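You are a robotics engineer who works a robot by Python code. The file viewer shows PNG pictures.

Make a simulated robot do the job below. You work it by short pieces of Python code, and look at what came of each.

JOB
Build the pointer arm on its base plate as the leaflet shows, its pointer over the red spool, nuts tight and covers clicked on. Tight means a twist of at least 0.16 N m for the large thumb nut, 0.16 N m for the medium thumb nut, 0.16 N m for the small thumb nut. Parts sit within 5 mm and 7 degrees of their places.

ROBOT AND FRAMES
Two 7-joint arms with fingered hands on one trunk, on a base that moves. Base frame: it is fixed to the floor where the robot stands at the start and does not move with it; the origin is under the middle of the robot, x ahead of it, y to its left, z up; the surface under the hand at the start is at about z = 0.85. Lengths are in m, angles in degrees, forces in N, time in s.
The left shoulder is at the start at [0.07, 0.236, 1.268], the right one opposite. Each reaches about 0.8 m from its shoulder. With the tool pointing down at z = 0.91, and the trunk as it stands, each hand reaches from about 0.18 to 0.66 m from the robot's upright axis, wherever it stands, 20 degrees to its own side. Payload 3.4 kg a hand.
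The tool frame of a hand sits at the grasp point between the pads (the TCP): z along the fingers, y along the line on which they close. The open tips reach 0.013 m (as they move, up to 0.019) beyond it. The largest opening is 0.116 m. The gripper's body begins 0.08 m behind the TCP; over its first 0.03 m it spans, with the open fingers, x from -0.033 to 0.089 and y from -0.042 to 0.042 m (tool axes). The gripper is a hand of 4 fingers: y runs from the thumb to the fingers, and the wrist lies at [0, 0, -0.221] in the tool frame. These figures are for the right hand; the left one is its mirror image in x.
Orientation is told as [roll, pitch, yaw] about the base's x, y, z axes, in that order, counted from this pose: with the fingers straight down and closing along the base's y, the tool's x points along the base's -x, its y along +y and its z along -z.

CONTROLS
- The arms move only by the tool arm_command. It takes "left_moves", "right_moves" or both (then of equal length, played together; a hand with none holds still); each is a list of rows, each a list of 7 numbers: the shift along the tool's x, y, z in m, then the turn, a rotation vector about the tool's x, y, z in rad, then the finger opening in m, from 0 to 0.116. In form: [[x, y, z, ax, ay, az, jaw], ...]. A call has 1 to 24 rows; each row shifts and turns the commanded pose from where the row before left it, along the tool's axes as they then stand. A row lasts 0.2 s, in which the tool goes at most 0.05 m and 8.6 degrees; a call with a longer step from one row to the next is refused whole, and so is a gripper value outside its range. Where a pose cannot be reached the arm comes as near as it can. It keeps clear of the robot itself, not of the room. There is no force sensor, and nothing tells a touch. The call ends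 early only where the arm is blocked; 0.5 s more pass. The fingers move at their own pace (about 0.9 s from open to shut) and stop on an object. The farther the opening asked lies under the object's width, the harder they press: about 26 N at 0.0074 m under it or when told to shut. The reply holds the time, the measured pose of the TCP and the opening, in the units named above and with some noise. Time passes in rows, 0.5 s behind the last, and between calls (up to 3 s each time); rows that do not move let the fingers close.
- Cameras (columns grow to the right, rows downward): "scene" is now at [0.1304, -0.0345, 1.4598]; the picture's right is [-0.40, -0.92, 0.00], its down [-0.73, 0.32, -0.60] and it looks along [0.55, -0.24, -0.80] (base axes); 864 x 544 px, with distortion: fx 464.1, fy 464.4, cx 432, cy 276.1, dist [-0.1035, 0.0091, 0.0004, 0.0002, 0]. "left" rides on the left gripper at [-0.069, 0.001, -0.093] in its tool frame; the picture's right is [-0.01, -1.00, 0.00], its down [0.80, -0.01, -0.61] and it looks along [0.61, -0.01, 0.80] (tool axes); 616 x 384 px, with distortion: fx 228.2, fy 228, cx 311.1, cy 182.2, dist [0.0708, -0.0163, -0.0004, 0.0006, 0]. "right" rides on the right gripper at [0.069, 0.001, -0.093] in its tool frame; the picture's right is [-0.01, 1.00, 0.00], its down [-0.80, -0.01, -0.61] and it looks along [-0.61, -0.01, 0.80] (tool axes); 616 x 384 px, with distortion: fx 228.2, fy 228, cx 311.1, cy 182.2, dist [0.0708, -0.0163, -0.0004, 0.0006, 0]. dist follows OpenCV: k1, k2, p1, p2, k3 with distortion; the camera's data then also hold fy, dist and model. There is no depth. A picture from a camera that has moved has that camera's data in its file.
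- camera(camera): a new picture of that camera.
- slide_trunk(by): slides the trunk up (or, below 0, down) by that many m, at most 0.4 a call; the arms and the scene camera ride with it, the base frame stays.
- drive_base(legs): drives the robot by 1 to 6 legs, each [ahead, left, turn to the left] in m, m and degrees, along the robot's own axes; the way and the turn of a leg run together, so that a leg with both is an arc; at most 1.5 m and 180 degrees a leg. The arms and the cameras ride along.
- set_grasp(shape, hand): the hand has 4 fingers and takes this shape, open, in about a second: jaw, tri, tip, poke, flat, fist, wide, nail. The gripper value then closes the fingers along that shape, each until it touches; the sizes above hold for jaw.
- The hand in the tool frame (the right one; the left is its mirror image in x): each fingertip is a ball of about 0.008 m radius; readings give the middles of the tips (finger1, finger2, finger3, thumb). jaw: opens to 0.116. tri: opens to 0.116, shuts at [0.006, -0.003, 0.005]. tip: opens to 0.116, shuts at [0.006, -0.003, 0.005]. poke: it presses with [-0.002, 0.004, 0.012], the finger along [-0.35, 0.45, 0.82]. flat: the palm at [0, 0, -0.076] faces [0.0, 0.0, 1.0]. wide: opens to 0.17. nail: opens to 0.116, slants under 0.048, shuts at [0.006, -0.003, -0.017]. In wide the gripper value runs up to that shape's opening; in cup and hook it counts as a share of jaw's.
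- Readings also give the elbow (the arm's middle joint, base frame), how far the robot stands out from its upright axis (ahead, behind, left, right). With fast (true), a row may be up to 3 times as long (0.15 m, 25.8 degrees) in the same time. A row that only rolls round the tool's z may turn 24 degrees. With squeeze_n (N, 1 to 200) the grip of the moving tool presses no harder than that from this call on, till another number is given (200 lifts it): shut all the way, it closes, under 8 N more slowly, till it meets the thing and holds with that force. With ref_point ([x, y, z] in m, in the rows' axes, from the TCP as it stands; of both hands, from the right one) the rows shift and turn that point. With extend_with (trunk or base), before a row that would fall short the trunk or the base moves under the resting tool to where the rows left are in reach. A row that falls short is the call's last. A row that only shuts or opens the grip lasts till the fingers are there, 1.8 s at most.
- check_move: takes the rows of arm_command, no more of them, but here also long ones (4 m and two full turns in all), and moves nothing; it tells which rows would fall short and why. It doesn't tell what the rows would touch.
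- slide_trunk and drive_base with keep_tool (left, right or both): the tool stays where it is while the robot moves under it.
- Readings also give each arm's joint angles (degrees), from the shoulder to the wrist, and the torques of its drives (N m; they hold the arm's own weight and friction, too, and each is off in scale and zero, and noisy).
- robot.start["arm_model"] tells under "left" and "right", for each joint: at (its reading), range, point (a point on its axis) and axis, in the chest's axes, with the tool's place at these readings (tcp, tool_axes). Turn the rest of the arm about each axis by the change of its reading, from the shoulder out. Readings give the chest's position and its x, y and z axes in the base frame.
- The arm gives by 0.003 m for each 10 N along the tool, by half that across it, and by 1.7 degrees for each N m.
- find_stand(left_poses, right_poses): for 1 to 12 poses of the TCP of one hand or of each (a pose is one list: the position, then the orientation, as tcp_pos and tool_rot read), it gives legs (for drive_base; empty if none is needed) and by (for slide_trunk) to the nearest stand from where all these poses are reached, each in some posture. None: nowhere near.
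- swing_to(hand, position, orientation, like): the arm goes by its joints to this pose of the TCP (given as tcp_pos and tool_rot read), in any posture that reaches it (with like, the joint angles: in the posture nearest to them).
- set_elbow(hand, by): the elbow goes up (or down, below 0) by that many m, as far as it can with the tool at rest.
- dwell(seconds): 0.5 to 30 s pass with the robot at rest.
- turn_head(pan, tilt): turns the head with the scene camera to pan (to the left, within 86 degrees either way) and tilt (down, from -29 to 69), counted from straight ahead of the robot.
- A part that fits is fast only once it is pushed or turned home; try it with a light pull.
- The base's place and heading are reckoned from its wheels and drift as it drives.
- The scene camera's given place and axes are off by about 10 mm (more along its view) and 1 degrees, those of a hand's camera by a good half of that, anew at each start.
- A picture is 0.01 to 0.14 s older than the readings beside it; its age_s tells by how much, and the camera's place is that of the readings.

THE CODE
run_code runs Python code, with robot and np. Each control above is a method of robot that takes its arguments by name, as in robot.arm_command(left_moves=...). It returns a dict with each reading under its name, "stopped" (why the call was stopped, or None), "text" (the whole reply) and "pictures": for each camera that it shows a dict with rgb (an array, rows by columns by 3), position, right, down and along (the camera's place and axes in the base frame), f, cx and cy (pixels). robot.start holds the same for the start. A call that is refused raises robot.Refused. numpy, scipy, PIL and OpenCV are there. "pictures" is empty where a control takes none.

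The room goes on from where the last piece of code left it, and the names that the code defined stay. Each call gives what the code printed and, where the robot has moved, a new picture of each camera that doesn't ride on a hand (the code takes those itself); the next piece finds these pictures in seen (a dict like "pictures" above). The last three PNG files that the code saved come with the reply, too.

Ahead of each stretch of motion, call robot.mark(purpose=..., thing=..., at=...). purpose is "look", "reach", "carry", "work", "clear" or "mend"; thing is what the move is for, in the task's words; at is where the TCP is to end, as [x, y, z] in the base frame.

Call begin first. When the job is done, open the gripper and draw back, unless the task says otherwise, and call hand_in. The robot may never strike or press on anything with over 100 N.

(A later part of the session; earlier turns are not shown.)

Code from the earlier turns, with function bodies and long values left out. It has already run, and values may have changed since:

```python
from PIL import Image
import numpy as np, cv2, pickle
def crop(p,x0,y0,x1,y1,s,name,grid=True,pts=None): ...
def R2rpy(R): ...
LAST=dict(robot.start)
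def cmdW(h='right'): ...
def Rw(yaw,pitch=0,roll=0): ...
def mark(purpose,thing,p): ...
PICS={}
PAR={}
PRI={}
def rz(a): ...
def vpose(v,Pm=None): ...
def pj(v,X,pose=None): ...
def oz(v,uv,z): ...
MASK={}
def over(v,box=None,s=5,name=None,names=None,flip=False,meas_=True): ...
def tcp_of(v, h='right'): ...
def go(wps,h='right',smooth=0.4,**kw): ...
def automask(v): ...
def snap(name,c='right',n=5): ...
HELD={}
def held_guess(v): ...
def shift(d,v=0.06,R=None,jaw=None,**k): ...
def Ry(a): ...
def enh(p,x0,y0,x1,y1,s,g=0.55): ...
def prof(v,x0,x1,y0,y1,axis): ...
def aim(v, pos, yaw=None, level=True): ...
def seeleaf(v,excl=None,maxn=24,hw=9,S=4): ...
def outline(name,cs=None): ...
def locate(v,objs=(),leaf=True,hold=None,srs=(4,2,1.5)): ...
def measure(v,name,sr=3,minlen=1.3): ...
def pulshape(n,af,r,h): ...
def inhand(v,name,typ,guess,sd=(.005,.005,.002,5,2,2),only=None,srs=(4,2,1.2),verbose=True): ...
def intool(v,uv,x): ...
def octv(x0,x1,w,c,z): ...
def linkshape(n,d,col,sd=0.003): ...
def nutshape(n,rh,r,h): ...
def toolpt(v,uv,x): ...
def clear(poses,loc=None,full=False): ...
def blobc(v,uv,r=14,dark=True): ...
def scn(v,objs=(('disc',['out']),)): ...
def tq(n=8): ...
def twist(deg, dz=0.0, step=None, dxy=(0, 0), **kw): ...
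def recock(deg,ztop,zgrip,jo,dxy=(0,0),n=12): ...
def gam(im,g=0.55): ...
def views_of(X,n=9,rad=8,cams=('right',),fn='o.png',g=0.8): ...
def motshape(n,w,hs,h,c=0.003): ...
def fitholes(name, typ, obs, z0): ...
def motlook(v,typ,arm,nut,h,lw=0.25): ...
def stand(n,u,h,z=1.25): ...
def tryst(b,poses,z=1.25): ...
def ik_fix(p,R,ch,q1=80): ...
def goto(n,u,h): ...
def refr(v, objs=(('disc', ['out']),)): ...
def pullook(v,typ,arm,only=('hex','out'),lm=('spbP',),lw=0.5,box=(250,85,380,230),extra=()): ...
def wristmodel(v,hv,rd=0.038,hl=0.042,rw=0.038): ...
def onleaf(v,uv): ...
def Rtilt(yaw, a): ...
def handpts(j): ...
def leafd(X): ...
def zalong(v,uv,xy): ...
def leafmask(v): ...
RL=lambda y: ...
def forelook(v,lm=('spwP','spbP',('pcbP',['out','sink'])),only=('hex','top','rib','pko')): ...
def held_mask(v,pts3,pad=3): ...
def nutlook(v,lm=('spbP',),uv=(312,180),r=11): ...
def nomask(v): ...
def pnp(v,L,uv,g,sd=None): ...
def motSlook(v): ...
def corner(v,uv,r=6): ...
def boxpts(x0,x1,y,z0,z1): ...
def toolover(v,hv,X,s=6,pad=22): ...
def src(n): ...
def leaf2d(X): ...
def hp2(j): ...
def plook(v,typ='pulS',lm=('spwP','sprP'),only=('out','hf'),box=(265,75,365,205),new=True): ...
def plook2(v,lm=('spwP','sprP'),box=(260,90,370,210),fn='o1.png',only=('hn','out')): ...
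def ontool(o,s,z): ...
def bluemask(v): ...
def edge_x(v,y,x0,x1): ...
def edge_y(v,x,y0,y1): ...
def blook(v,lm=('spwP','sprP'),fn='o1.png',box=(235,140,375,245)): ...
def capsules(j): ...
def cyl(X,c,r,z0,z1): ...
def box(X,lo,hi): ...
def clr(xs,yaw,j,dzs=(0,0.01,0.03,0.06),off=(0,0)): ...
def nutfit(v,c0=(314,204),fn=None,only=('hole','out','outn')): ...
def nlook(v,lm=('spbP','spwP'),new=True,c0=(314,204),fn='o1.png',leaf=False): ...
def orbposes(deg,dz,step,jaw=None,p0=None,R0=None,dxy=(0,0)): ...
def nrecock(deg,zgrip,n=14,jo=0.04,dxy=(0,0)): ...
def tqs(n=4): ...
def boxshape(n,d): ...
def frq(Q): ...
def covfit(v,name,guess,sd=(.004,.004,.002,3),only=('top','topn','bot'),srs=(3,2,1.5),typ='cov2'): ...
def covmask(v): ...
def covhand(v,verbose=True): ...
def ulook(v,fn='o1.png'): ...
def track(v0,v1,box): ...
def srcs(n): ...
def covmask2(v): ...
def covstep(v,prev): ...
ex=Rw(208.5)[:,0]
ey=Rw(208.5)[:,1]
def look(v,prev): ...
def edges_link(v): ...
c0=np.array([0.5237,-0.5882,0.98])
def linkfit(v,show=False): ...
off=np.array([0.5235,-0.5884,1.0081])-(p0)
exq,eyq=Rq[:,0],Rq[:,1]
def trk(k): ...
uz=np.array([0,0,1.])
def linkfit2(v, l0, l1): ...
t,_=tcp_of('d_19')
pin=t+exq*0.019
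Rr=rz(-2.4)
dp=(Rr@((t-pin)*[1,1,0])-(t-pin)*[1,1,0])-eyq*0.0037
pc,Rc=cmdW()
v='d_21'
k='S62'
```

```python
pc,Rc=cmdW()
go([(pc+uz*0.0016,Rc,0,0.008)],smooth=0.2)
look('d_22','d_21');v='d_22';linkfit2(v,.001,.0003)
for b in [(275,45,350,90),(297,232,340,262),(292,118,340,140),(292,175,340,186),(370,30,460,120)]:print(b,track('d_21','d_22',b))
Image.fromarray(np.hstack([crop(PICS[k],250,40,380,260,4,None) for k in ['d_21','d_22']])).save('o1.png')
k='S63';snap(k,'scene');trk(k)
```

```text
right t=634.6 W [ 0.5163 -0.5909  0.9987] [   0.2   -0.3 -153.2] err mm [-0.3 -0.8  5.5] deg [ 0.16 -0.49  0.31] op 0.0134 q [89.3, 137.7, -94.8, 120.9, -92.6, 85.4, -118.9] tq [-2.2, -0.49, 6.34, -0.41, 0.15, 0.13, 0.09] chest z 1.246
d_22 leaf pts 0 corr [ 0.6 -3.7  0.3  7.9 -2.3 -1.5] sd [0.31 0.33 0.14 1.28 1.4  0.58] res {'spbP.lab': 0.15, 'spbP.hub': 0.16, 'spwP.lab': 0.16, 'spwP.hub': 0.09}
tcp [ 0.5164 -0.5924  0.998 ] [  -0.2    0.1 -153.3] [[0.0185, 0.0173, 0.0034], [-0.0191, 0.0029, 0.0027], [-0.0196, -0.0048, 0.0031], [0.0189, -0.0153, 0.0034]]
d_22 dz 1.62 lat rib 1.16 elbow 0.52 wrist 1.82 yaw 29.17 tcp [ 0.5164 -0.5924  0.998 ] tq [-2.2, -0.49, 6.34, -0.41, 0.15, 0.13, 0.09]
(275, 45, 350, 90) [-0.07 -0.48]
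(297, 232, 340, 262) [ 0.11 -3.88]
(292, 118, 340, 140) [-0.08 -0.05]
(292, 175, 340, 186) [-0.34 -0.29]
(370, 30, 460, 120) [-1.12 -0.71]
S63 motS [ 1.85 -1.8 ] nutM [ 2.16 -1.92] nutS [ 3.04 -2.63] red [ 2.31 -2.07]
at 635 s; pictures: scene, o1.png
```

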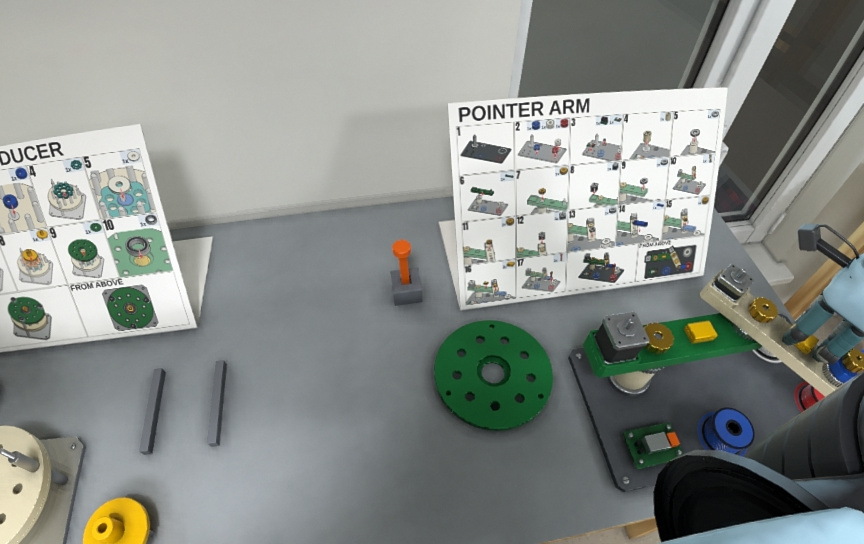

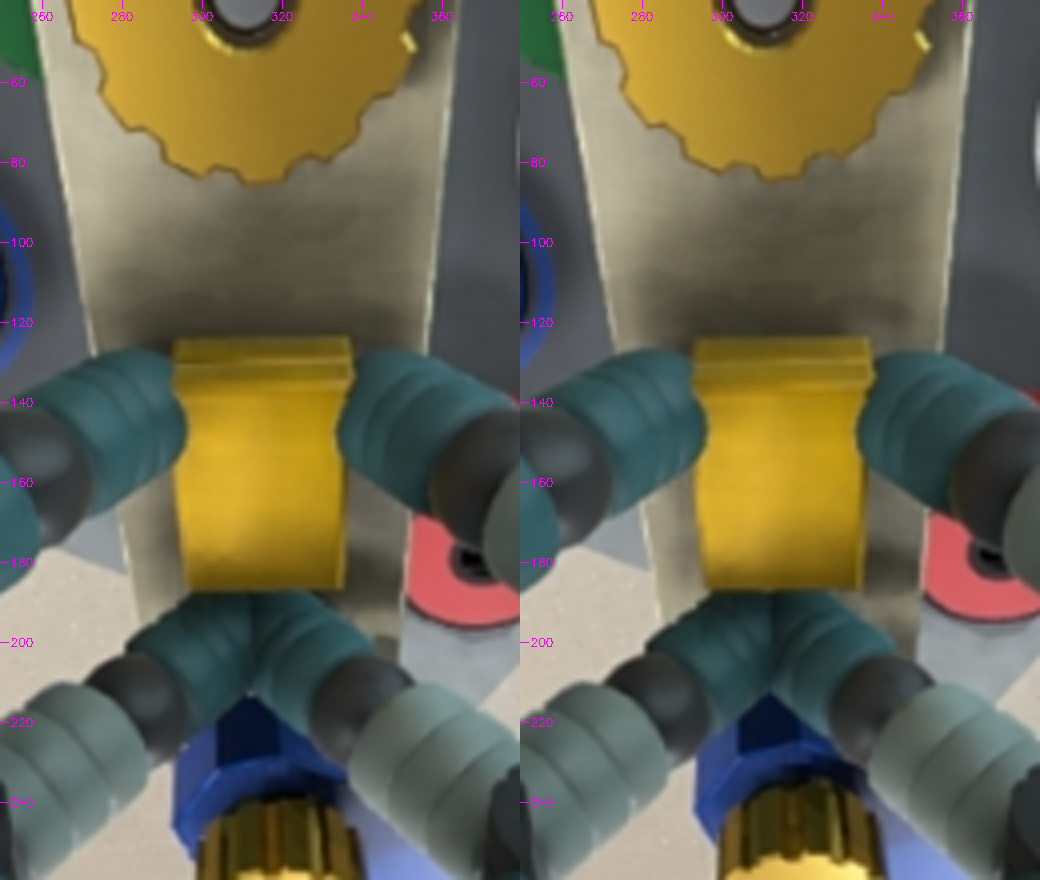

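```python
for k in ['c_%d'%i for i in range(8,19)]:
    r=PICS[k]['read'];t,R=tcp_of(k)
    print(k,'t %.1f'%r['time'],t.round(4),R2rpy(R).round(1),'tq',r['right_joint torques'],'op',r['right_opening'],r['right_fingertips'])
Image.fromarray(np.vstack([np.hstack([crop(PICS[k],255,80,370,215,4,None) for k in ks]) for ks in (['c_11','c_12','c_13'],['c_14','c_15','c_16'])])).save('p1.png')
```

```text
c_8 t 572.7 [ 0.6692 -0.6939  0.8619] [  0.1   0.3 148.1] tq [3.98, 3.42, 3.47, -1.3, 0.15, 0.1, 0.11] op 0.0312 [[0.0185, 0.0239, 0.0046], [-0.0185, 0.0218, 0.0034], [-0.019, -0.0238, 0.0042], [0.019, -0.0236, 0.0041]]
c_9 t 574.5 [ 0.6703 -0.6939  0.8726] [  0.1   0.1 148.2] tq [4.63, 4.06, 4.83, -2.44, 0.08, 0.13, 0.08] op 0.0201 [[0.0189, 0.0208, 0.0033], [-0.0197, 0.005, 0.0037], [-0.019, -0.006, 0.0034], [0.0187, -0.0206, 0.0035]]
c_10 t 578.3 [ 0.5529 -0.4865  1.0253] [  0.1   0.4 179.9] tq [-0.79, 0.44, 5.12, -0.7, 0.06, -0.03, 0.06] op 0.0201 [[0.0189, 0.0208, 0.0033], [-0.0197, 0.005, 0.0037], [-0.019, -0.006, 0.0034], [0.0187, -0.0206, 0.0035]]
c_11 t 579.7 [ 0.553  -0.4849  0.9754] [  0.2   0.3 179.2] tq [-0.5, 0.35, 4.97, 0.45, 0.02, -0.03, 0.09] op 0.0201 [[0.0189, 0.0208, 0.0033], [-0.0197, 0.005, 0.0037], [-0.019, -0.006, 0.0034], [0.0187, -0.0206, 0.0035]]
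c_12 t 580.6 [ 0.5534 -0.4863  0.972 ] [  0.2   0.3 179.2] tq [-0.73, 0.91, 4.76, 0.21, 0.06, -0.07, 0.05] op 0.0201 [[0.0189, 0.0208, 0.0033], [-0.0197, 0.005, 0.0037], [-0.019, -0.006, 0.0034], [0.0187, -0.0206, 0.0035]]
c_13 t 581.4 [ 0.5529 -0.486   0.9685] [  0.3   0.4 179.1] tq [-0.73, -0.1, 4.35, -0.01, 0.1, -0.06, 0.12] op 0.0202 [[0.0189, 0.0208, 0.0033], [-0.0197, 0.005, 0.0037], [-0.019, -0.006, 0.0034], [0.0198, -0.0212, 0.0033]]
c_14 t 582.7 [ 0.5522 -0.4822  0.9648] [  0.1   1.  179. ] tq [-2.87, 0.29, 0.75, 0.19, 0.31, 0.02, 0.04] op 0.0208 [[0.0189, 0.0208, 0.0033], [-0.0193, 0.0043, 0.0034], [-0.0192, -0.0044, 0.0034], [0.0186, -0.0199, 0.0028]]
c_15 t 583.9 [ 0.5531 -0.4834  0.9669] [  0.2   0.6 179.4] tq [0.32, 0.88, 7.15, 0.2, -0.2, -0.12, 0.14] op 0.0205 [[0.0189, 0.0208, 0.0033], [-0.0193, 0.0043, 0.0034], [-0.0192, -0.0044, 0.0034], [0.0186, -0.0199, 0.0028]]
c_16 t 587.4 [ 0.5548 -0.4807  1.0383] [  0.3   0.6 179.3] tq [-0.4, -0.29, 5.63, -0.83, 0.19, 0.11, 0.11] op 0.0365 [[0.0191, 0.0256, 0.0048], [-0.0189, 0.0247, 0.0047], [-0.019, -0.0262, 0.0033], [0.0199, -0.0278, 0.0042]]
c_17 t 591.1 [ 0.4372 -0.0107  0.8918] [ -0.3   0.8 156. ] tq [8.21, -1.04, 5.36, 2.01, 0.01, 0.02, 0.04] op 0.0345 [[0.0196, 0.0246, 0.0051], [-0.0192, 0.024, 0.0046], [-0.019, -0.025, 0.005], [0.019, -0.0253, 0.0047]]
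c_18 t 593.2 [ 0.4402 -0.0105  0.8647] [  0.1  -0.  155. ] tq [8.25, -1.33, 5.06, 2.33, 0.01, 0.01, 0.06] op 0.0327 [[0.0191, 0.0233, 0.0061], [-0.0195, 0.0236, 0.0052], [-0.0194, -0.0235, 0.0052], [0.0196, -0.0242, 0.0054]]
at 635 s; pictures: p1.png
```

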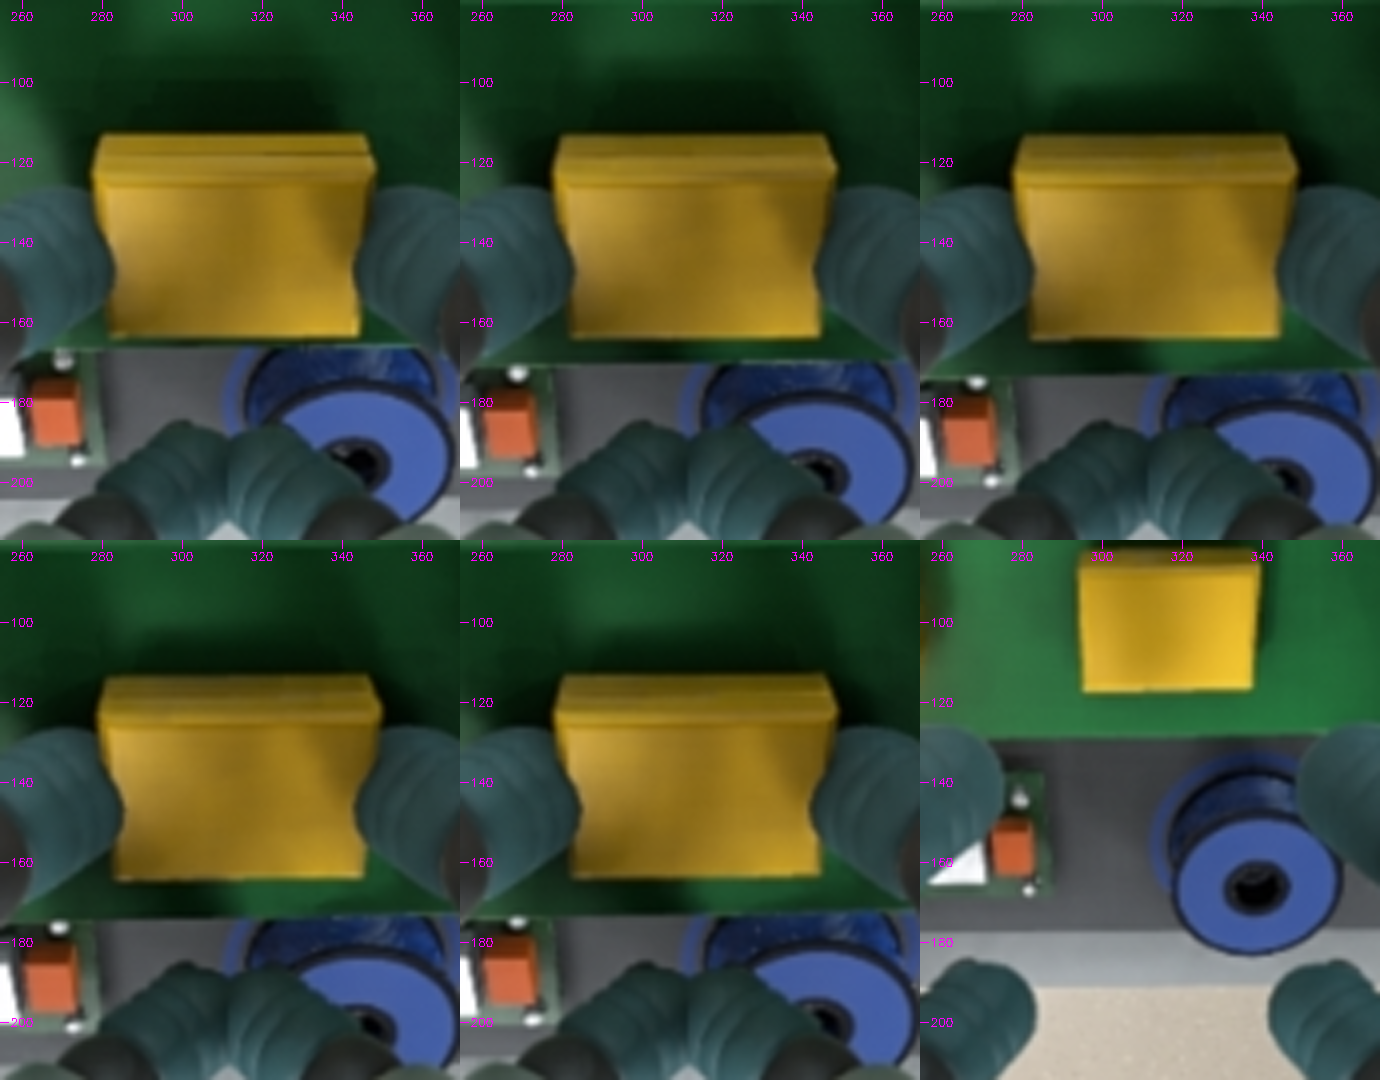

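```python
pc,Rc=cmdW()
mark('mend','second cover: lift it clear of the rib',pc+off+uz*0.036)
go([(pc+uz*0.008,Rc,0,0.03),(pc+uz*0.036,rz(1.5)@Rc,0,0.08)],smooth=0.2)
v='d_23';snap(v);PRI['v_'+v]=(PAR['v_d_22'].copy(),np.array([.0015]*6));PAR['v_'+v]=PAR['v_d_22'].copy()
HELD['p']=np.array([0.009,0.001,0.002]);HELD['R']=Rw(0).T@rz(2.3)
locate(v,['spbP','spwP'],leaf=False,hold=3)
def covmask3(v):
    automask(v);m=MASK[v].copy();m[112:194,284:347]=False;m[132:160,284:301]=True;m[132:160,329:347]=True;MASK[v]=m
covmask3(v)
inhand(v,'H','cov2',held_guess(v),sd=(.002,.002,.001,2,1,1),srs=(3,1.5,1.2))
linkfit2(v,.001,.0003)
Image.fromarray(over(v,[260,90,370,200],8,None,['H.top','H.topn','H.bot','ribF.top','ribF.base'])).save('o1.png')
Image.fromarray(crop(snap('S64','scene'),740,270,864,420,6,None)).save('o2.png');trk('S64')
```

```text
right t=636.2 W [ 0.5153 -0.5908  1.0353] [   0.3   -0.2 -151.6] err mm [-1.2 -0.7  6.1] deg [ 0.13 -0.62  0.41] op 0.0134 q [89.2, 138.1, -88.0, 121.2, -89.1, 91.0, -120.5] tq [-2.57, -0.37, 6.35, -0.58, 0.18, 0.12, 0.12] chest z 1.2457
d_23 leaf pts 0 corr [ 0.4 -4.2  0.8  8.2 -2.1 -0.5] sd [0.36 0.38 0.17 1.33 1.41 0.6 ] res {'spbP.lab': 0.15, 'spbP.hub': 0.17, 'spwP.lab': 0.15, 'spwP.hub': 0.05}
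in hand d_23 tool xyz mm [8.19 0.59 2.43] world [   0.524    -0.5896    1.0312 -150.6845    0.2052   -0.091 ] sd [0.0002 0.0001 0.0004 0.5401 0.8242 0.8533] res 0.1
d_23 dz 2.66 lat rib 1.37 elbow 0.73 wrist 2.04 yaw 29.17 tcp [ 0.5165 -0.5929  1.0336] tq [-2.57, -0.37, 6.35, -0.58, 0.18, 0.12, 0.12]
S64 motS [ 2.04 -1.96] nutM [ 2.31 -2.06] nutS [ 3.05 -2.84] red [ 2.39 -2.11]
at 636 s; pictures: scene, o1.png, o2.png
```

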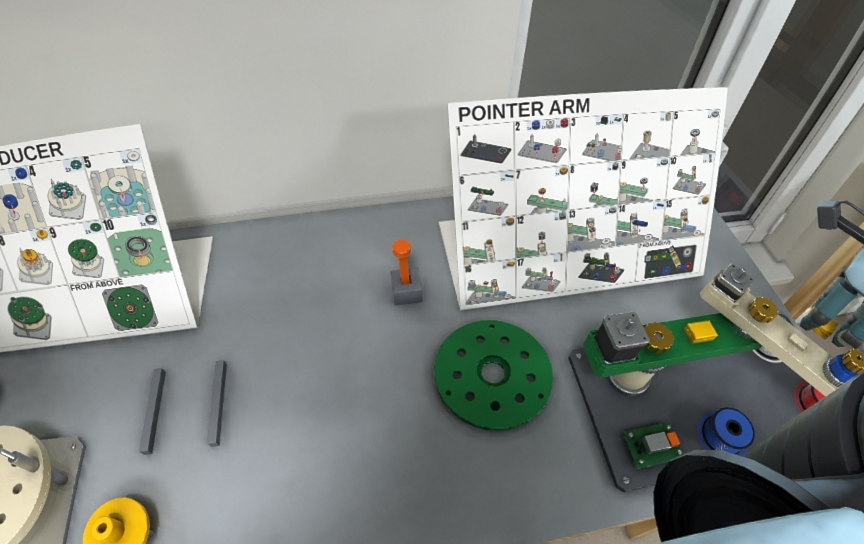

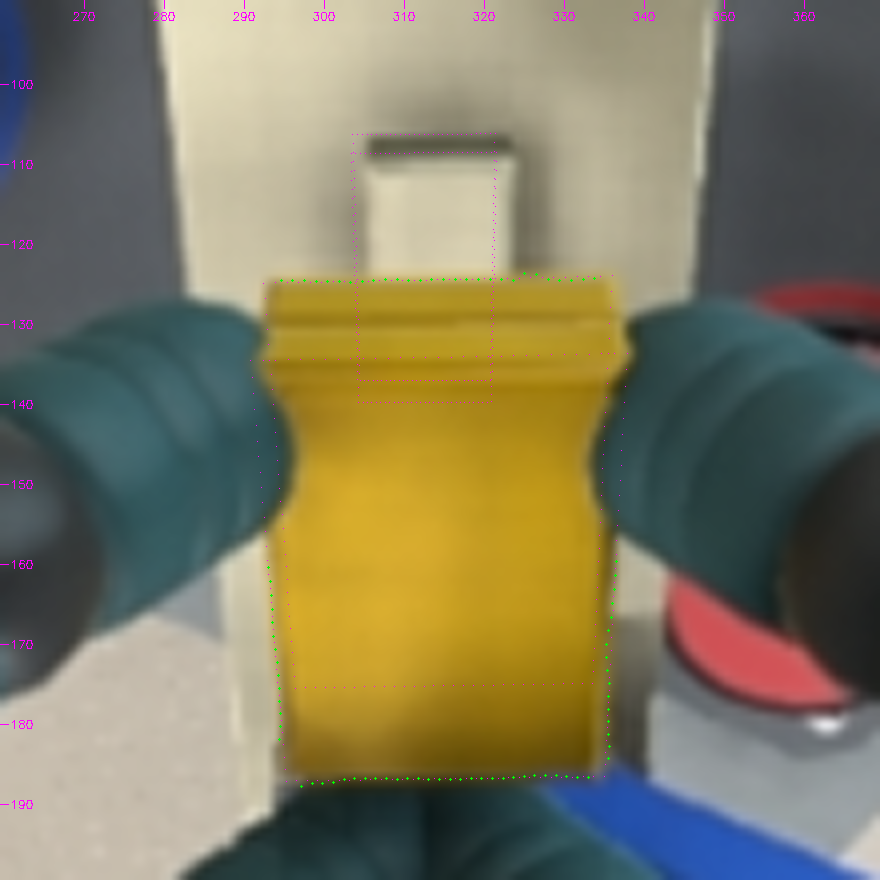

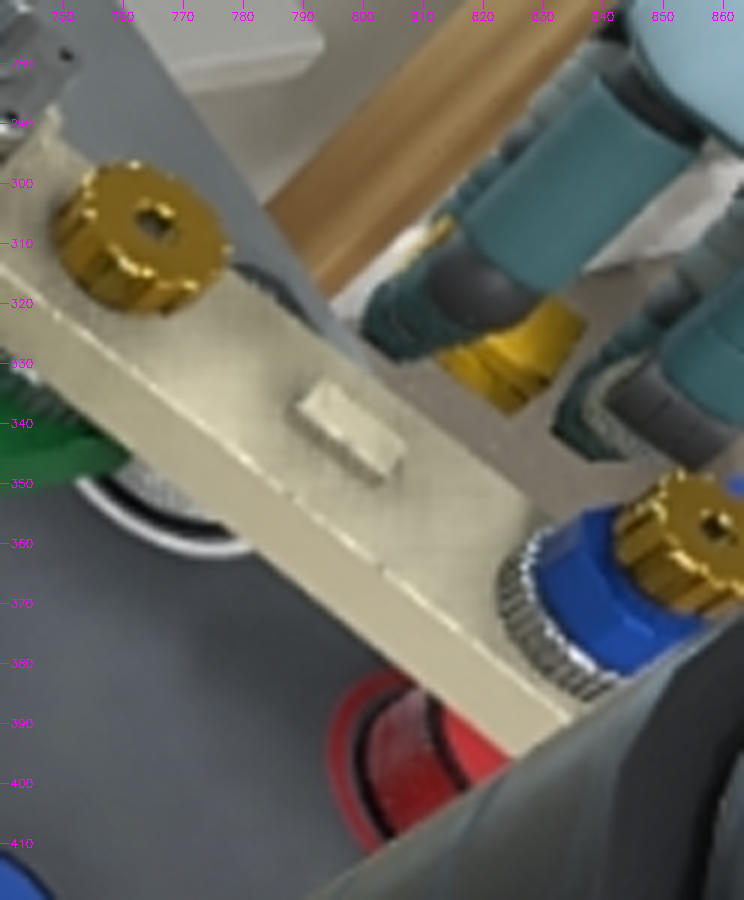

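```python
rib=np.array([0.5246,-0.5893,0.9805]);PAR['o_ribF'][:]=[*rib,29.2]
p,R=aim(v,[rib[0],rib[1],0.9995],209.2,level=False)
mark('carry','second cover onto the forearm rib',p+off-uz*0.008)
go([(p+uz*0.01,R,0,0.07),(p,R,0,0.04)],smooth=0.2,squeeze_n=30)
def covstep(v,prev):
    snap(v)
    PRI['v_'+v]=(PAR['v_'+prev].copy(),np.array([.0015]*6));PAR['v_'+v]=PAR['v_'+prev].copy()
    locate(v,['spbP','spwP'],leaf=False,hold=3)
    covmask3(v)
    inhand(v,'H','cov2',held_guess(v),sd=(.002,.002,.0005,2,.5,.5),srs=(2,1.5,1.2))
    linkfit2(v,.001,.0003);o=PAR['o_H'];print('cover along %.2f lat %.2f'%((o[:3]-c0)@ex*1000,(o[:3]-c0)@ey*1000),LAST['right_fingertips'])
covstep('d_24','d_23');v='d_24'
Image.fromarray(over(v,[250,40,380,260],4,None,['H.top','H.bot','ribF.top','ribF.base'],meas_=False)).save('p1.png')
```

```text
right t=637.4 W [ 0.517  -0.5899  1.0031] [   0.3   -0.3 -151.7] err mm [-0.2 -0.1  5.6] deg [ 0.08 -0.53  0.43] op 0.0135 q [90.7, 137.7, -95.2, 121.0, -93.3, 86.3, -120.2] tq [-2.25, 0.08, 5.9, 0.08, 0.09, -0.01, 0.1] chest z 1.2505
d_24 leaf pts 0 corr [-0.5 -3.5  0.7  8.7 -2.  -1.1] sd [0.32 0.34 0.15 1.29 1.4  0.59] res {'spbP.lab': 0.14, 'spbP.hub': 0.18, 'spwP.lab': 0.2, 'spwP.hub': 0.05}
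in hand d_24 tool xyz mm [8.73 0.74 1.94] world [   0.5255   -0.5884    1.0004 -151.3808   -0.1392    0.1925] sd [0.0001 0.0001 0.0003 0.4694 0.4735 0.4702] res 0.15
d_24 dz 1.58 lat rib 1.13 elbow 0.50 wrist 1.78 yaw 29.16 tcp [ 0.5175 -0.5918  1.0023] tq [-2.25, 0.08, 5.9, 0.08, 0.09, -0.01, 0.1]
cover along 1.53 lat 1.02 [[0.0185, 0.0173, 0.0034], [-0.0191, 0.0029, 0.0027], [-0.0196, -0.0048, 0.0031], [0.0189, -0.0153, 0.0034]]
at 637 s; pictures: scene, p1.png
```

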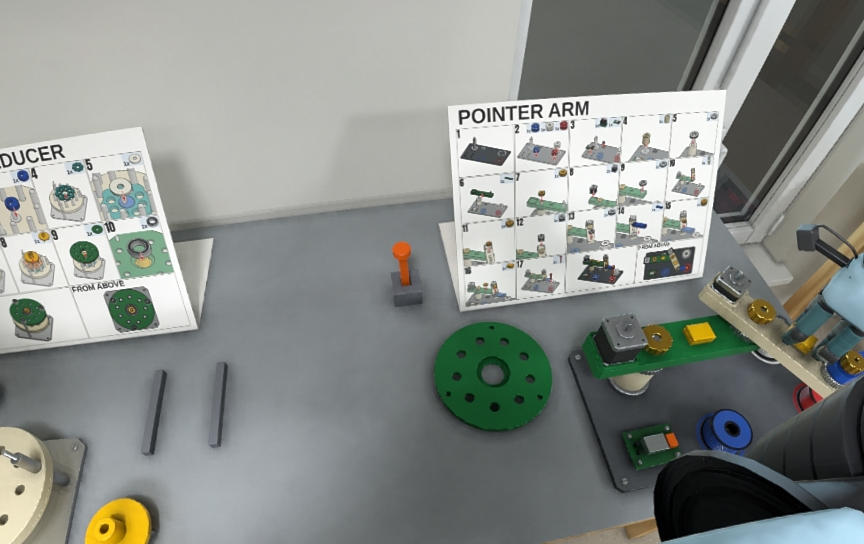

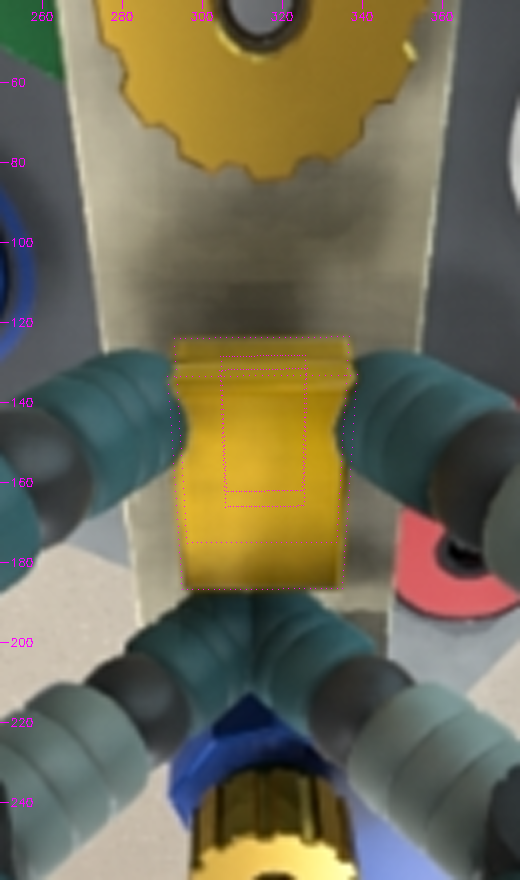

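```python
p,R=aim(v,c0+ex*0.0002+ey*0.00113+uz*0.0175,209.15,level=False)
go([(p,R,0,0.015),(p-uz*0.0058,R,0,0.015)],smooth=0.2)
covstep('d_25','d_24');v='d_25'
Image.fromarray(over(v,[250,40,380,260],4,None,['H.top','H.bot','ribF.top','ribF.base'],meas_=False)).save('o1.png')
```

```text
right t=638.8 W [ 0.5148 -0.5914  0.9941] [   0.3   -0.3 -151.4] err mm [-1.3 -0.8  5.4] deg [ 0.08 -0.54  0.2 ] op 0.0136 q [90.4, 137.6, -96.7, 120.6, -93.9, 84.7, -120.9] tq [-2.47, -0.89, 5.34, -0.3, 0.14, -0.06, 0.11] chest z 1.2505
d_25 leaf pts 0 corr [ 0.3 -4.1 -0.4  8.2 -2.6 -1.4] sd [0.3  0.33 0.14 1.28 1.4  0.58] res {'spbP.lab': 0.18, 'spbP.hub': 0.21, 'spwP.lab': 0.11, 'spwP.hub': 0.07}
in hand d_25 tool xyz mm [8.75 0.76 0.9 ] world [   0.5249   -0.5898    0.9928 -150.8862    0.0317    0.3776] sd [0.0002 0.0001 0.0003 0.4851 0.4497 0.3889] res 0.19
d_25 dz 1.28 lat rib 1.63 elbow 0.89 wrist 2.40 yaw 29.27 tcp [ 0.5169 -0.5933  0.9937] tq [-2.47, -0.89, 5.34, -0.3, 0.14, -0.06, 0.11]
cover along 0.30 lat 1.99 [[0.0185, 0.0173, 0.0034], [-0.0191, 0.0029, 0.0027], [-0.0196, -0.0048, 0.0031], [0.0189, -0.0153, 0.0034]]
at 639 s; pictures: scene, o1.png
```

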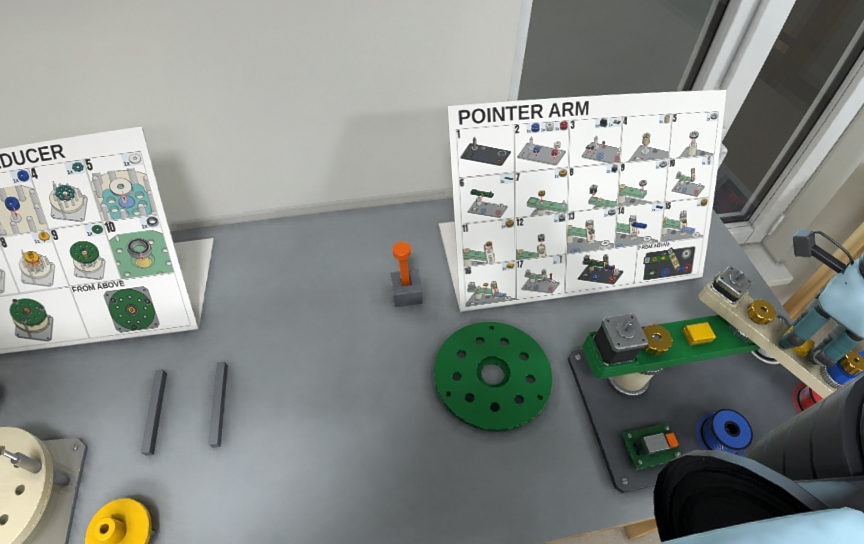

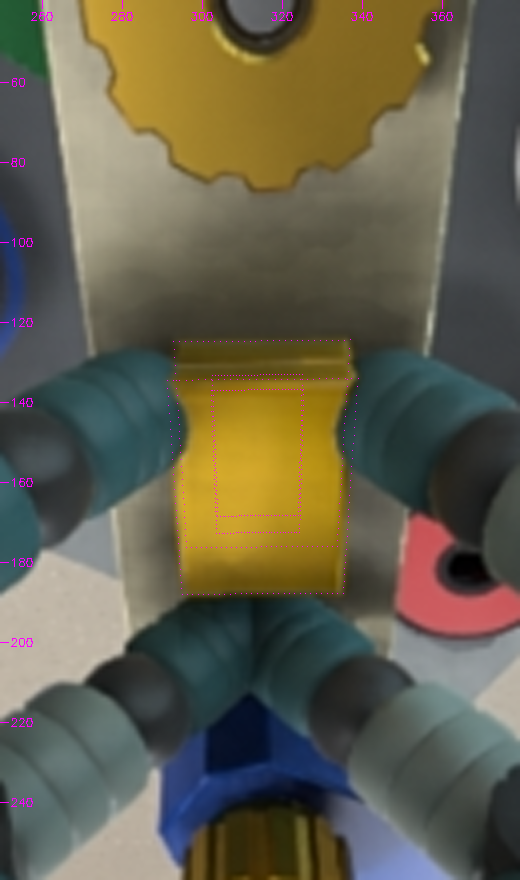

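```python
P25=cmdW()
mark('work','press the second cover home',P25[0]+off-uz*0.003)
shift([0,0,-0.0105],v=0.02)
covstep('d_26','d_25');v='d_26'
BX=[(275,45,350,90),(297,232,340,262),(292,118,340,140),(292,175,340,187),(370,30,460,120)]
for b in BX:print(b,track('d_25','d_26',b))
Image.fromarray(np.hstack([crop(PICS[k],250,40,380,260,4,None) for k in ['d_25','d_26']])).save('p1.png')
```

```text
right t=640.1 W [ 0.5145 -0.5903  0.9923] [   0.4    0.6 -151.4] err mm [-1.6  0.4 14.1] deg [ 0.42 -1.38  0.2 ] op 0.014 q [90.5, 138.1, -97.5, 120.5, -94.0, 83.3, -121.5] tq [-4.43, -0.37, -0.34, 0.26, 0.16, 0.28, 0.15] chest z 1.251
d_26 leaf pts 0 corr [ 0.7 -4.1  1.5  8.2 -2.8 -1.4] sd [0.3  0.32 0.14 1.28 1.4  0.57] res {'spbP.lab': 0.14, 'spbP.hub': 0.22, 'spwP.lab': 0.12, 'spwP.hub': 0.08}
in hand d_26 tool xyz mm [8.84 1.06 0.68] world [   0.5237   -0.589     0.9905 -149.5351    0.031    -0.4247] sd [0.0001 0.0001 0.0003 0.5073 0.4739 0.476 ] res 0.14
d_26 dz -0.17 lat rib 1.01 elbow 0.62 wrist 1.41 yaw 28.90 tcp [ 0.5154 -0.5923  0.991 ] tq [-4.43, -0.37, -0.34, 0.26, 0.16, 0.28, 0.15]
cover along -0.42 lat 0.71 [[0.0193, 0.0179, 0.0019], [-0.0191, 0.0029, 0.0027], [-0.0196, -0.0048, 0.0031], [0.0193, -0.0144, 0.0018]]
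(275, 45, 350, 90) [ 3.9  -0.84]
(297, 232, 340, 262) [1.47 1.76]
(292, 118, 340, 140) [1.99 1.08]
(292, 175, 340, 187) [1.98 0.38]
(370, 30, 460, 120) [1.79 1.43]
at 640 s; pictures: scene, p1.png
```

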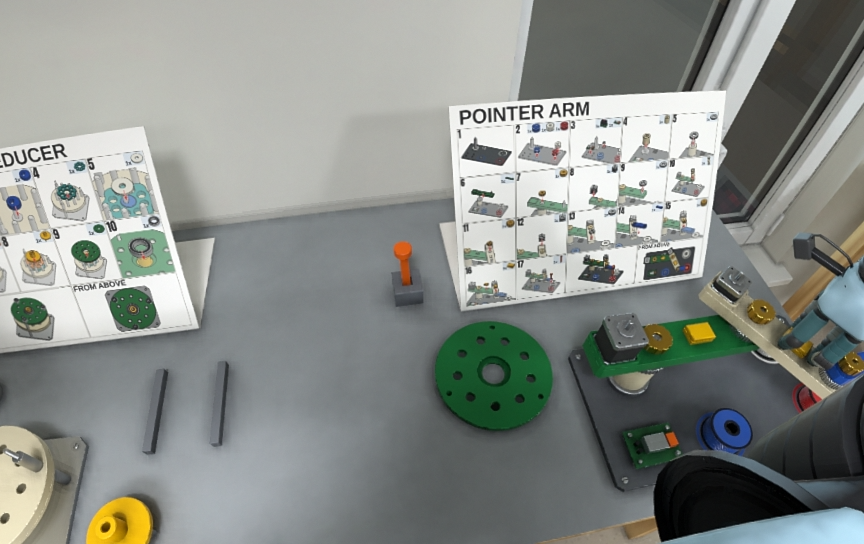

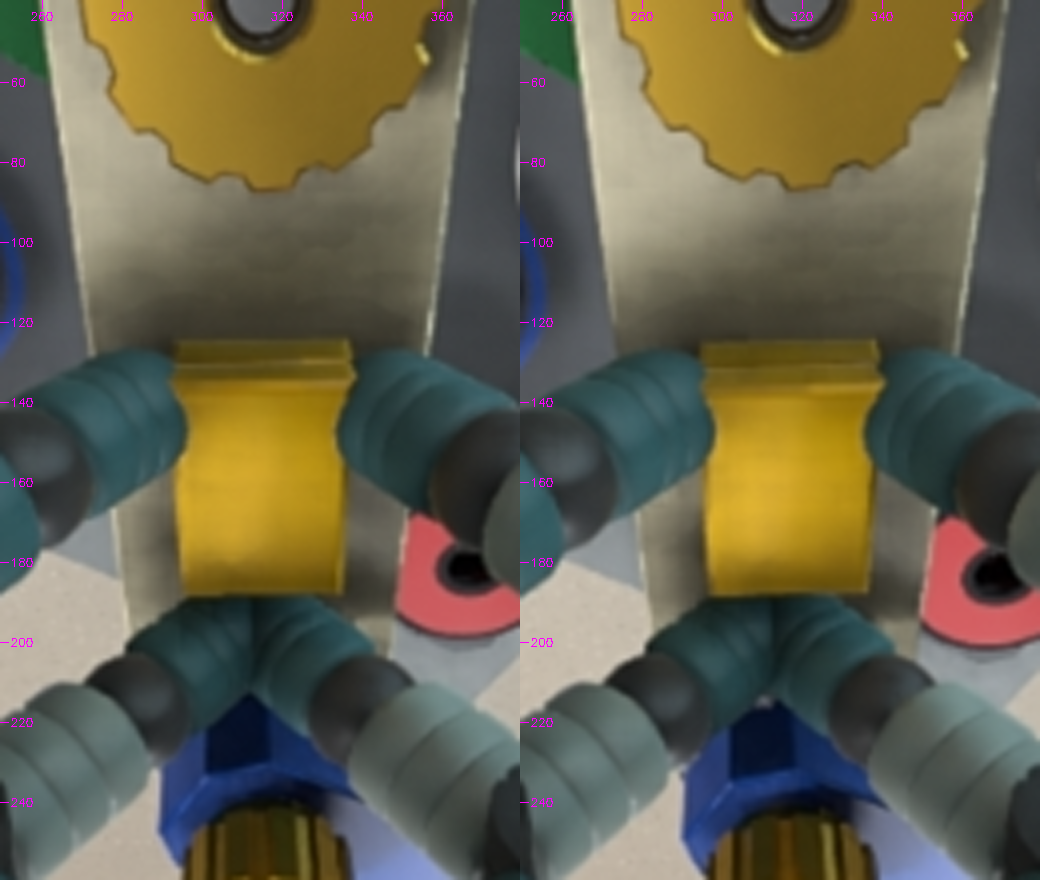

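```python
mark('work','light pull on the second cover',P25[0]+off+uz*0.002)
shift([0,0,0.0098],v=0.025)
covstep('d_27','d_26');v='d_27'
for b in BX:print(b,track('d_26','d_27',b),track('d_25','d_27',b))
Image.fromarray(np.hstack([crop(PICS[k],250,40,380,260,4,None) for k in ['d_26','d_27']])).save('o1.png')
```

```text
right t=641.1 W [ 0.5147 -0.5912  0.9935] [   0.4   -0.2 -151.2] err mm [-1.5 -0.5  5.5] deg [ 0.04 -0.67  0.4 ] op 0.0136 q [89.7, 137.9, -95.9, 121.0, -93.4, 84.6, -120.9] tq [-2.39, -0.54, 6.42, 0.11, -0.03, 0.06, 0.13] chest z 1.2475
d_27 leaf pts 0 corr [-0.2 -4.8  0.8  8.1 -2.9 -1.4] sd [0.3  0.33 0.14 1.28 1.4  0.58] res {'spbP.lab': 0.12, 'spbP.hub': 0.22, 'spwP.lab': 0.13, 'spwP.hub': 0.08}
in hand d_27 tool xyz mm [8.92 1.47 1.3 ] world [   0.5248   -0.5896    0.992  -150.0146    0.0949   -0.068 ] sd [0.0001 0.0001 0.0003 0.468  0.4599 0.4425] res 0.18
d_27 dz 1.50 lat rib 1.40 elbow 0.74 wrist 2.08 yaw 29.19 tcp [ 0.5162 -0.5926  0.9933] tq [-2.39, -0.54, 6.42, 0.11, -0.03, 0.06, 0.13]
cover along 0.29 lat 1.71 [[0.0195, 0.0168, 0.003], [-0.0191, 0.0029, 0.0027], [-0.0196, -0.0048, 0.0031], [0.0186, -0.0137, 0.0036]]
(275, 45, 350, 90) [-1.84 -0.86] [ 2.07 -1.67]
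(297, 232, 340, 262) [ 0.01 -1.02] [1.4  0.82]
(292, 118, 340, 140) [-0.49 -1.03] [ 1.67 -0.16]
(292, 175, 340, 187) [-0.19 -1.22] [ 1.65 -0.37]
(370, 30, 460, 120) [-0.89 -1.6 ] [ 0.63 -0.13]
at 641 s; pictures: scene, o1.png
```

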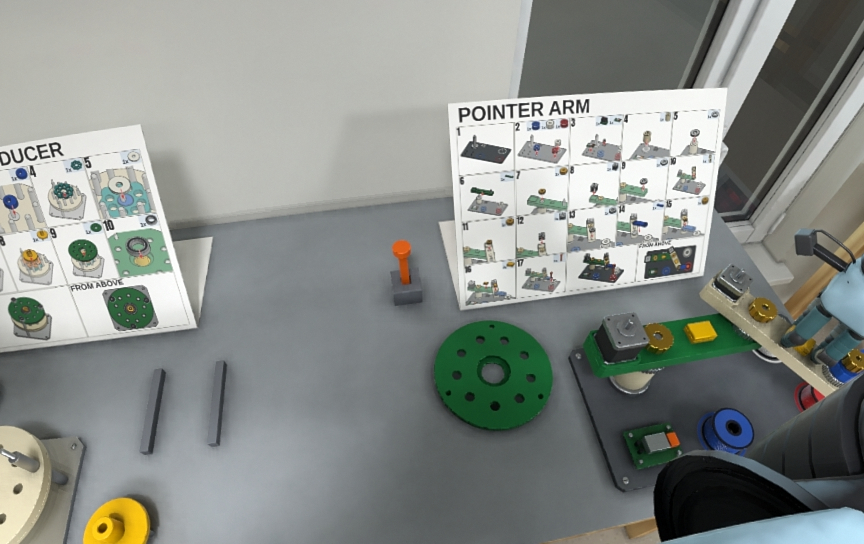

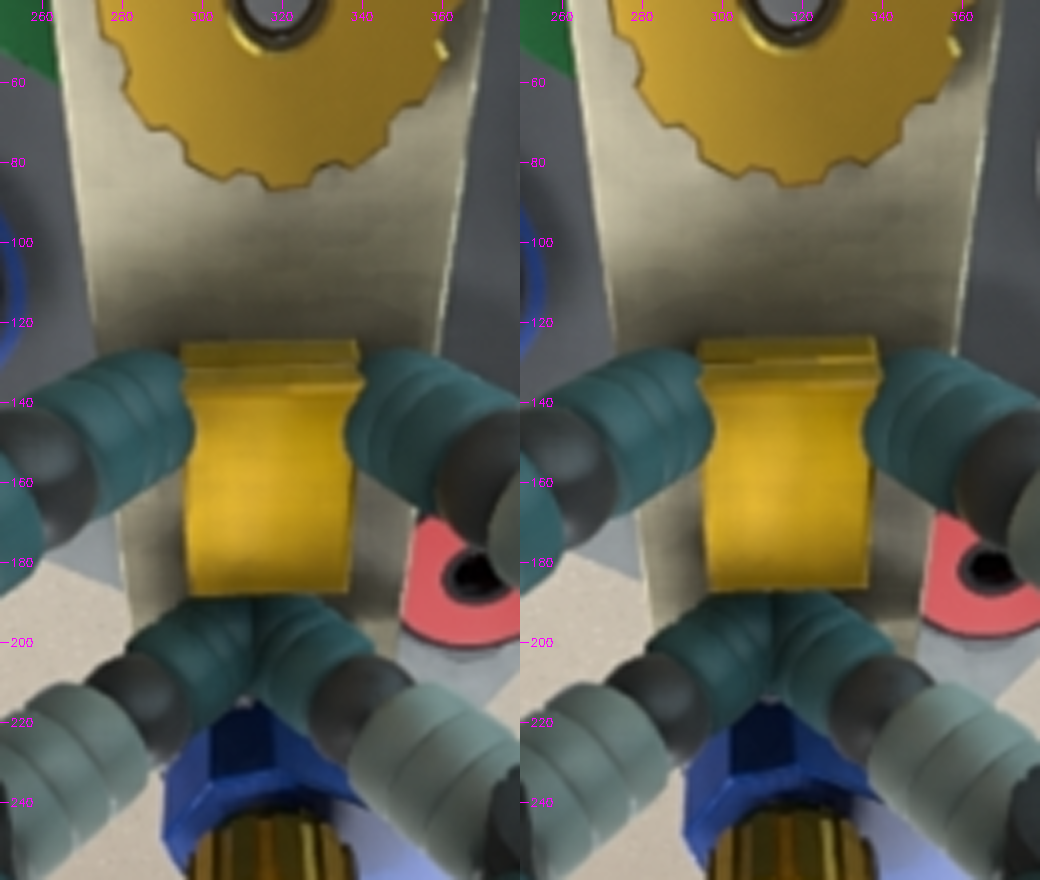

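```python
shift([0,0,0.0013],v=0.008)
covstep('d_28','d_27');v='d_28'
for b in BX:print(b,track('d_27','d_28',b))
Image.fromarray(np.hstack([crop(PICS[k],250,40,380,260,4,None) for k in ['d_27','d_28']])).save('p1.png')
```

```text
right t=641.8 W [ 0.5169 -0.5907  0.9949] [   0.4   -0.4 -151.2] err mm [ 0.8 -0.1  5.6] deg [-0.05 -0.5   0.4 ] op 0.0136 q [89.6, 137.8, -95.8, 121.1, -93.4, 84.8, -120.7] tq [-2.28, 0.28, 6.86, -0.17, 0.04, 0.05, 0.13] chest z 1.2477
d_28 leaf pts 0 corr [ 0.3 -4.6  0.6  7.9 -3.3 -1.9] sd [0.3  0.33 0.14 1.28 1.4  0.58] res {'spbP.lab': 0.16, 'spbP.hub': 0.23, 'spwP.lab': 0.12, 'spwP.hub': 0.07}
in hand d_28 tool xyz mm [8.62 1.43 1.7 ] world [   0.5245   -0.5897    0.9923 -150.1406    0.4236   -0.3556] sd [0.0001 0.0001 0.0003 0.4803 0.4469 0.4023] res 0.25
d_28 dz 1.82 lat rib 1.50 elbow 0.80 wrist 2.21 yaw 29.22 tcp [ 0.5163 -0.5926  0.9939] tq [-2.28, 0.28, 6.86, -0.17, 0.04, 0.05, 0.13]
cover along -0.00 lat 1.74 [[0.0195, 0.0168, 0.003], [-0.0191, 0.0029, 0.0027], [-0.0196, -0.0048, 0.0031], [0.0186, -0.0137, 0.0036]]
(275, 45, 350, 90) [-0.24  0.31]
(297, 232, 340, 262) [-0.11 -0.01]
(292, 118, 340, 140) [-0.19 -0.23]
(292, 175, 340, 187) [-0.05 -0.43]
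(370, 30, 460, 120) [-0.   -0.61]
at 642 s; pictures: scene, p1.png
```

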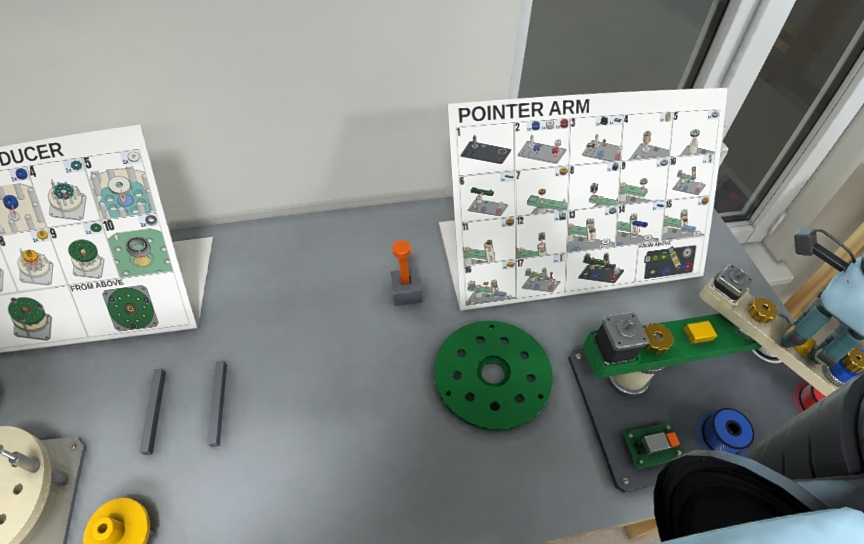

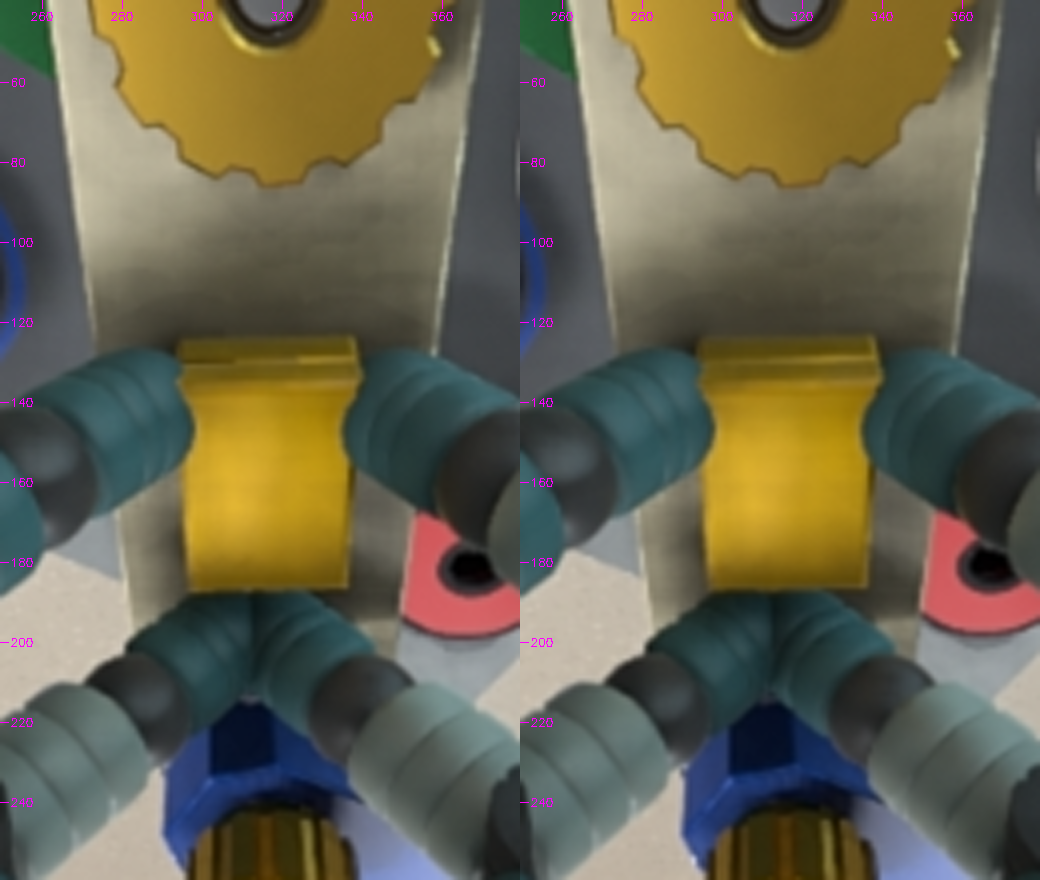

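```python
shift([0,0,0.001],v=0.008)
covstep('d_29','d_28');v='d_29'
for b in BX:print(b,track('d_27','d_29',b))
Image.fromarray(np.hstack([crop(PICS[k],250,40,380,260,4,None) for k in ['d_27','d_29']])).save('o1.png')
```

```text
right t=642.4 W [ 0.5169 -0.5907  0.9951] [   0.4   -0.4 -151.2] err mm [ 0.8 -0.1  4.8] deg [-0.05 -0.5   0.4 ] op 0.0136 q [89.6, 137.8, -95.7, 121.1, -93.4, 84.8, -120.7] tq [-1.92, 0.44, 6.78, 0.07, 0.07, 0.08, 0.09] chest z 1.2477
d_29 leaf pts 0 corr [ 0.3 -4.5  0.6  7.8 -3.5 -1.8] sd [0.3  0.33 0.14 1.28 1.4  0.58] res {'spbP.lab': 0.16, 'spbP.hub': 0.25, 'spwP.lab': 0.12, 'spwP.hub': 0.05}
in hand d_29 tool xyz mm [8.77 1.51 1.47] world [   0.5247   -0.5898    0.9927 -150.5293    0.6536   -0.5483] sd [0.0001 0.0001 0.0003 0.4779 0.4475 0.3994] res 0.26
d_29 dz 2.03 lat rib 1.56 elbow 0.81 wrist 2.33 yaw 29.28 tcp [ 0.5163 -0.5926  0.9942] tq [-1.92, 0.44, 6.78, 0.07, 0.07, 0.08, 0.09]
cover along 0.15 lat 1.86 [[0.0195, 0.0168, 0.003], [-0.0191, 0.0029, 0.0027], [-0.0196, -0.0048, 0.0031], [0.0186, -0.0137, 0.0036]]
(275, 45, 350, 90) [-0.35  0.22]
(297, 232, 340, 262) [-0.    0.07]
(292, 118, 340, 140) [-0.19 -0.23]
(292, 175, 340, 187) [-0.01 -0.36]
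(370, 30, 460, 120) [-0.14 -0.71]
at 642 s; pictures: scene, o1.png
```

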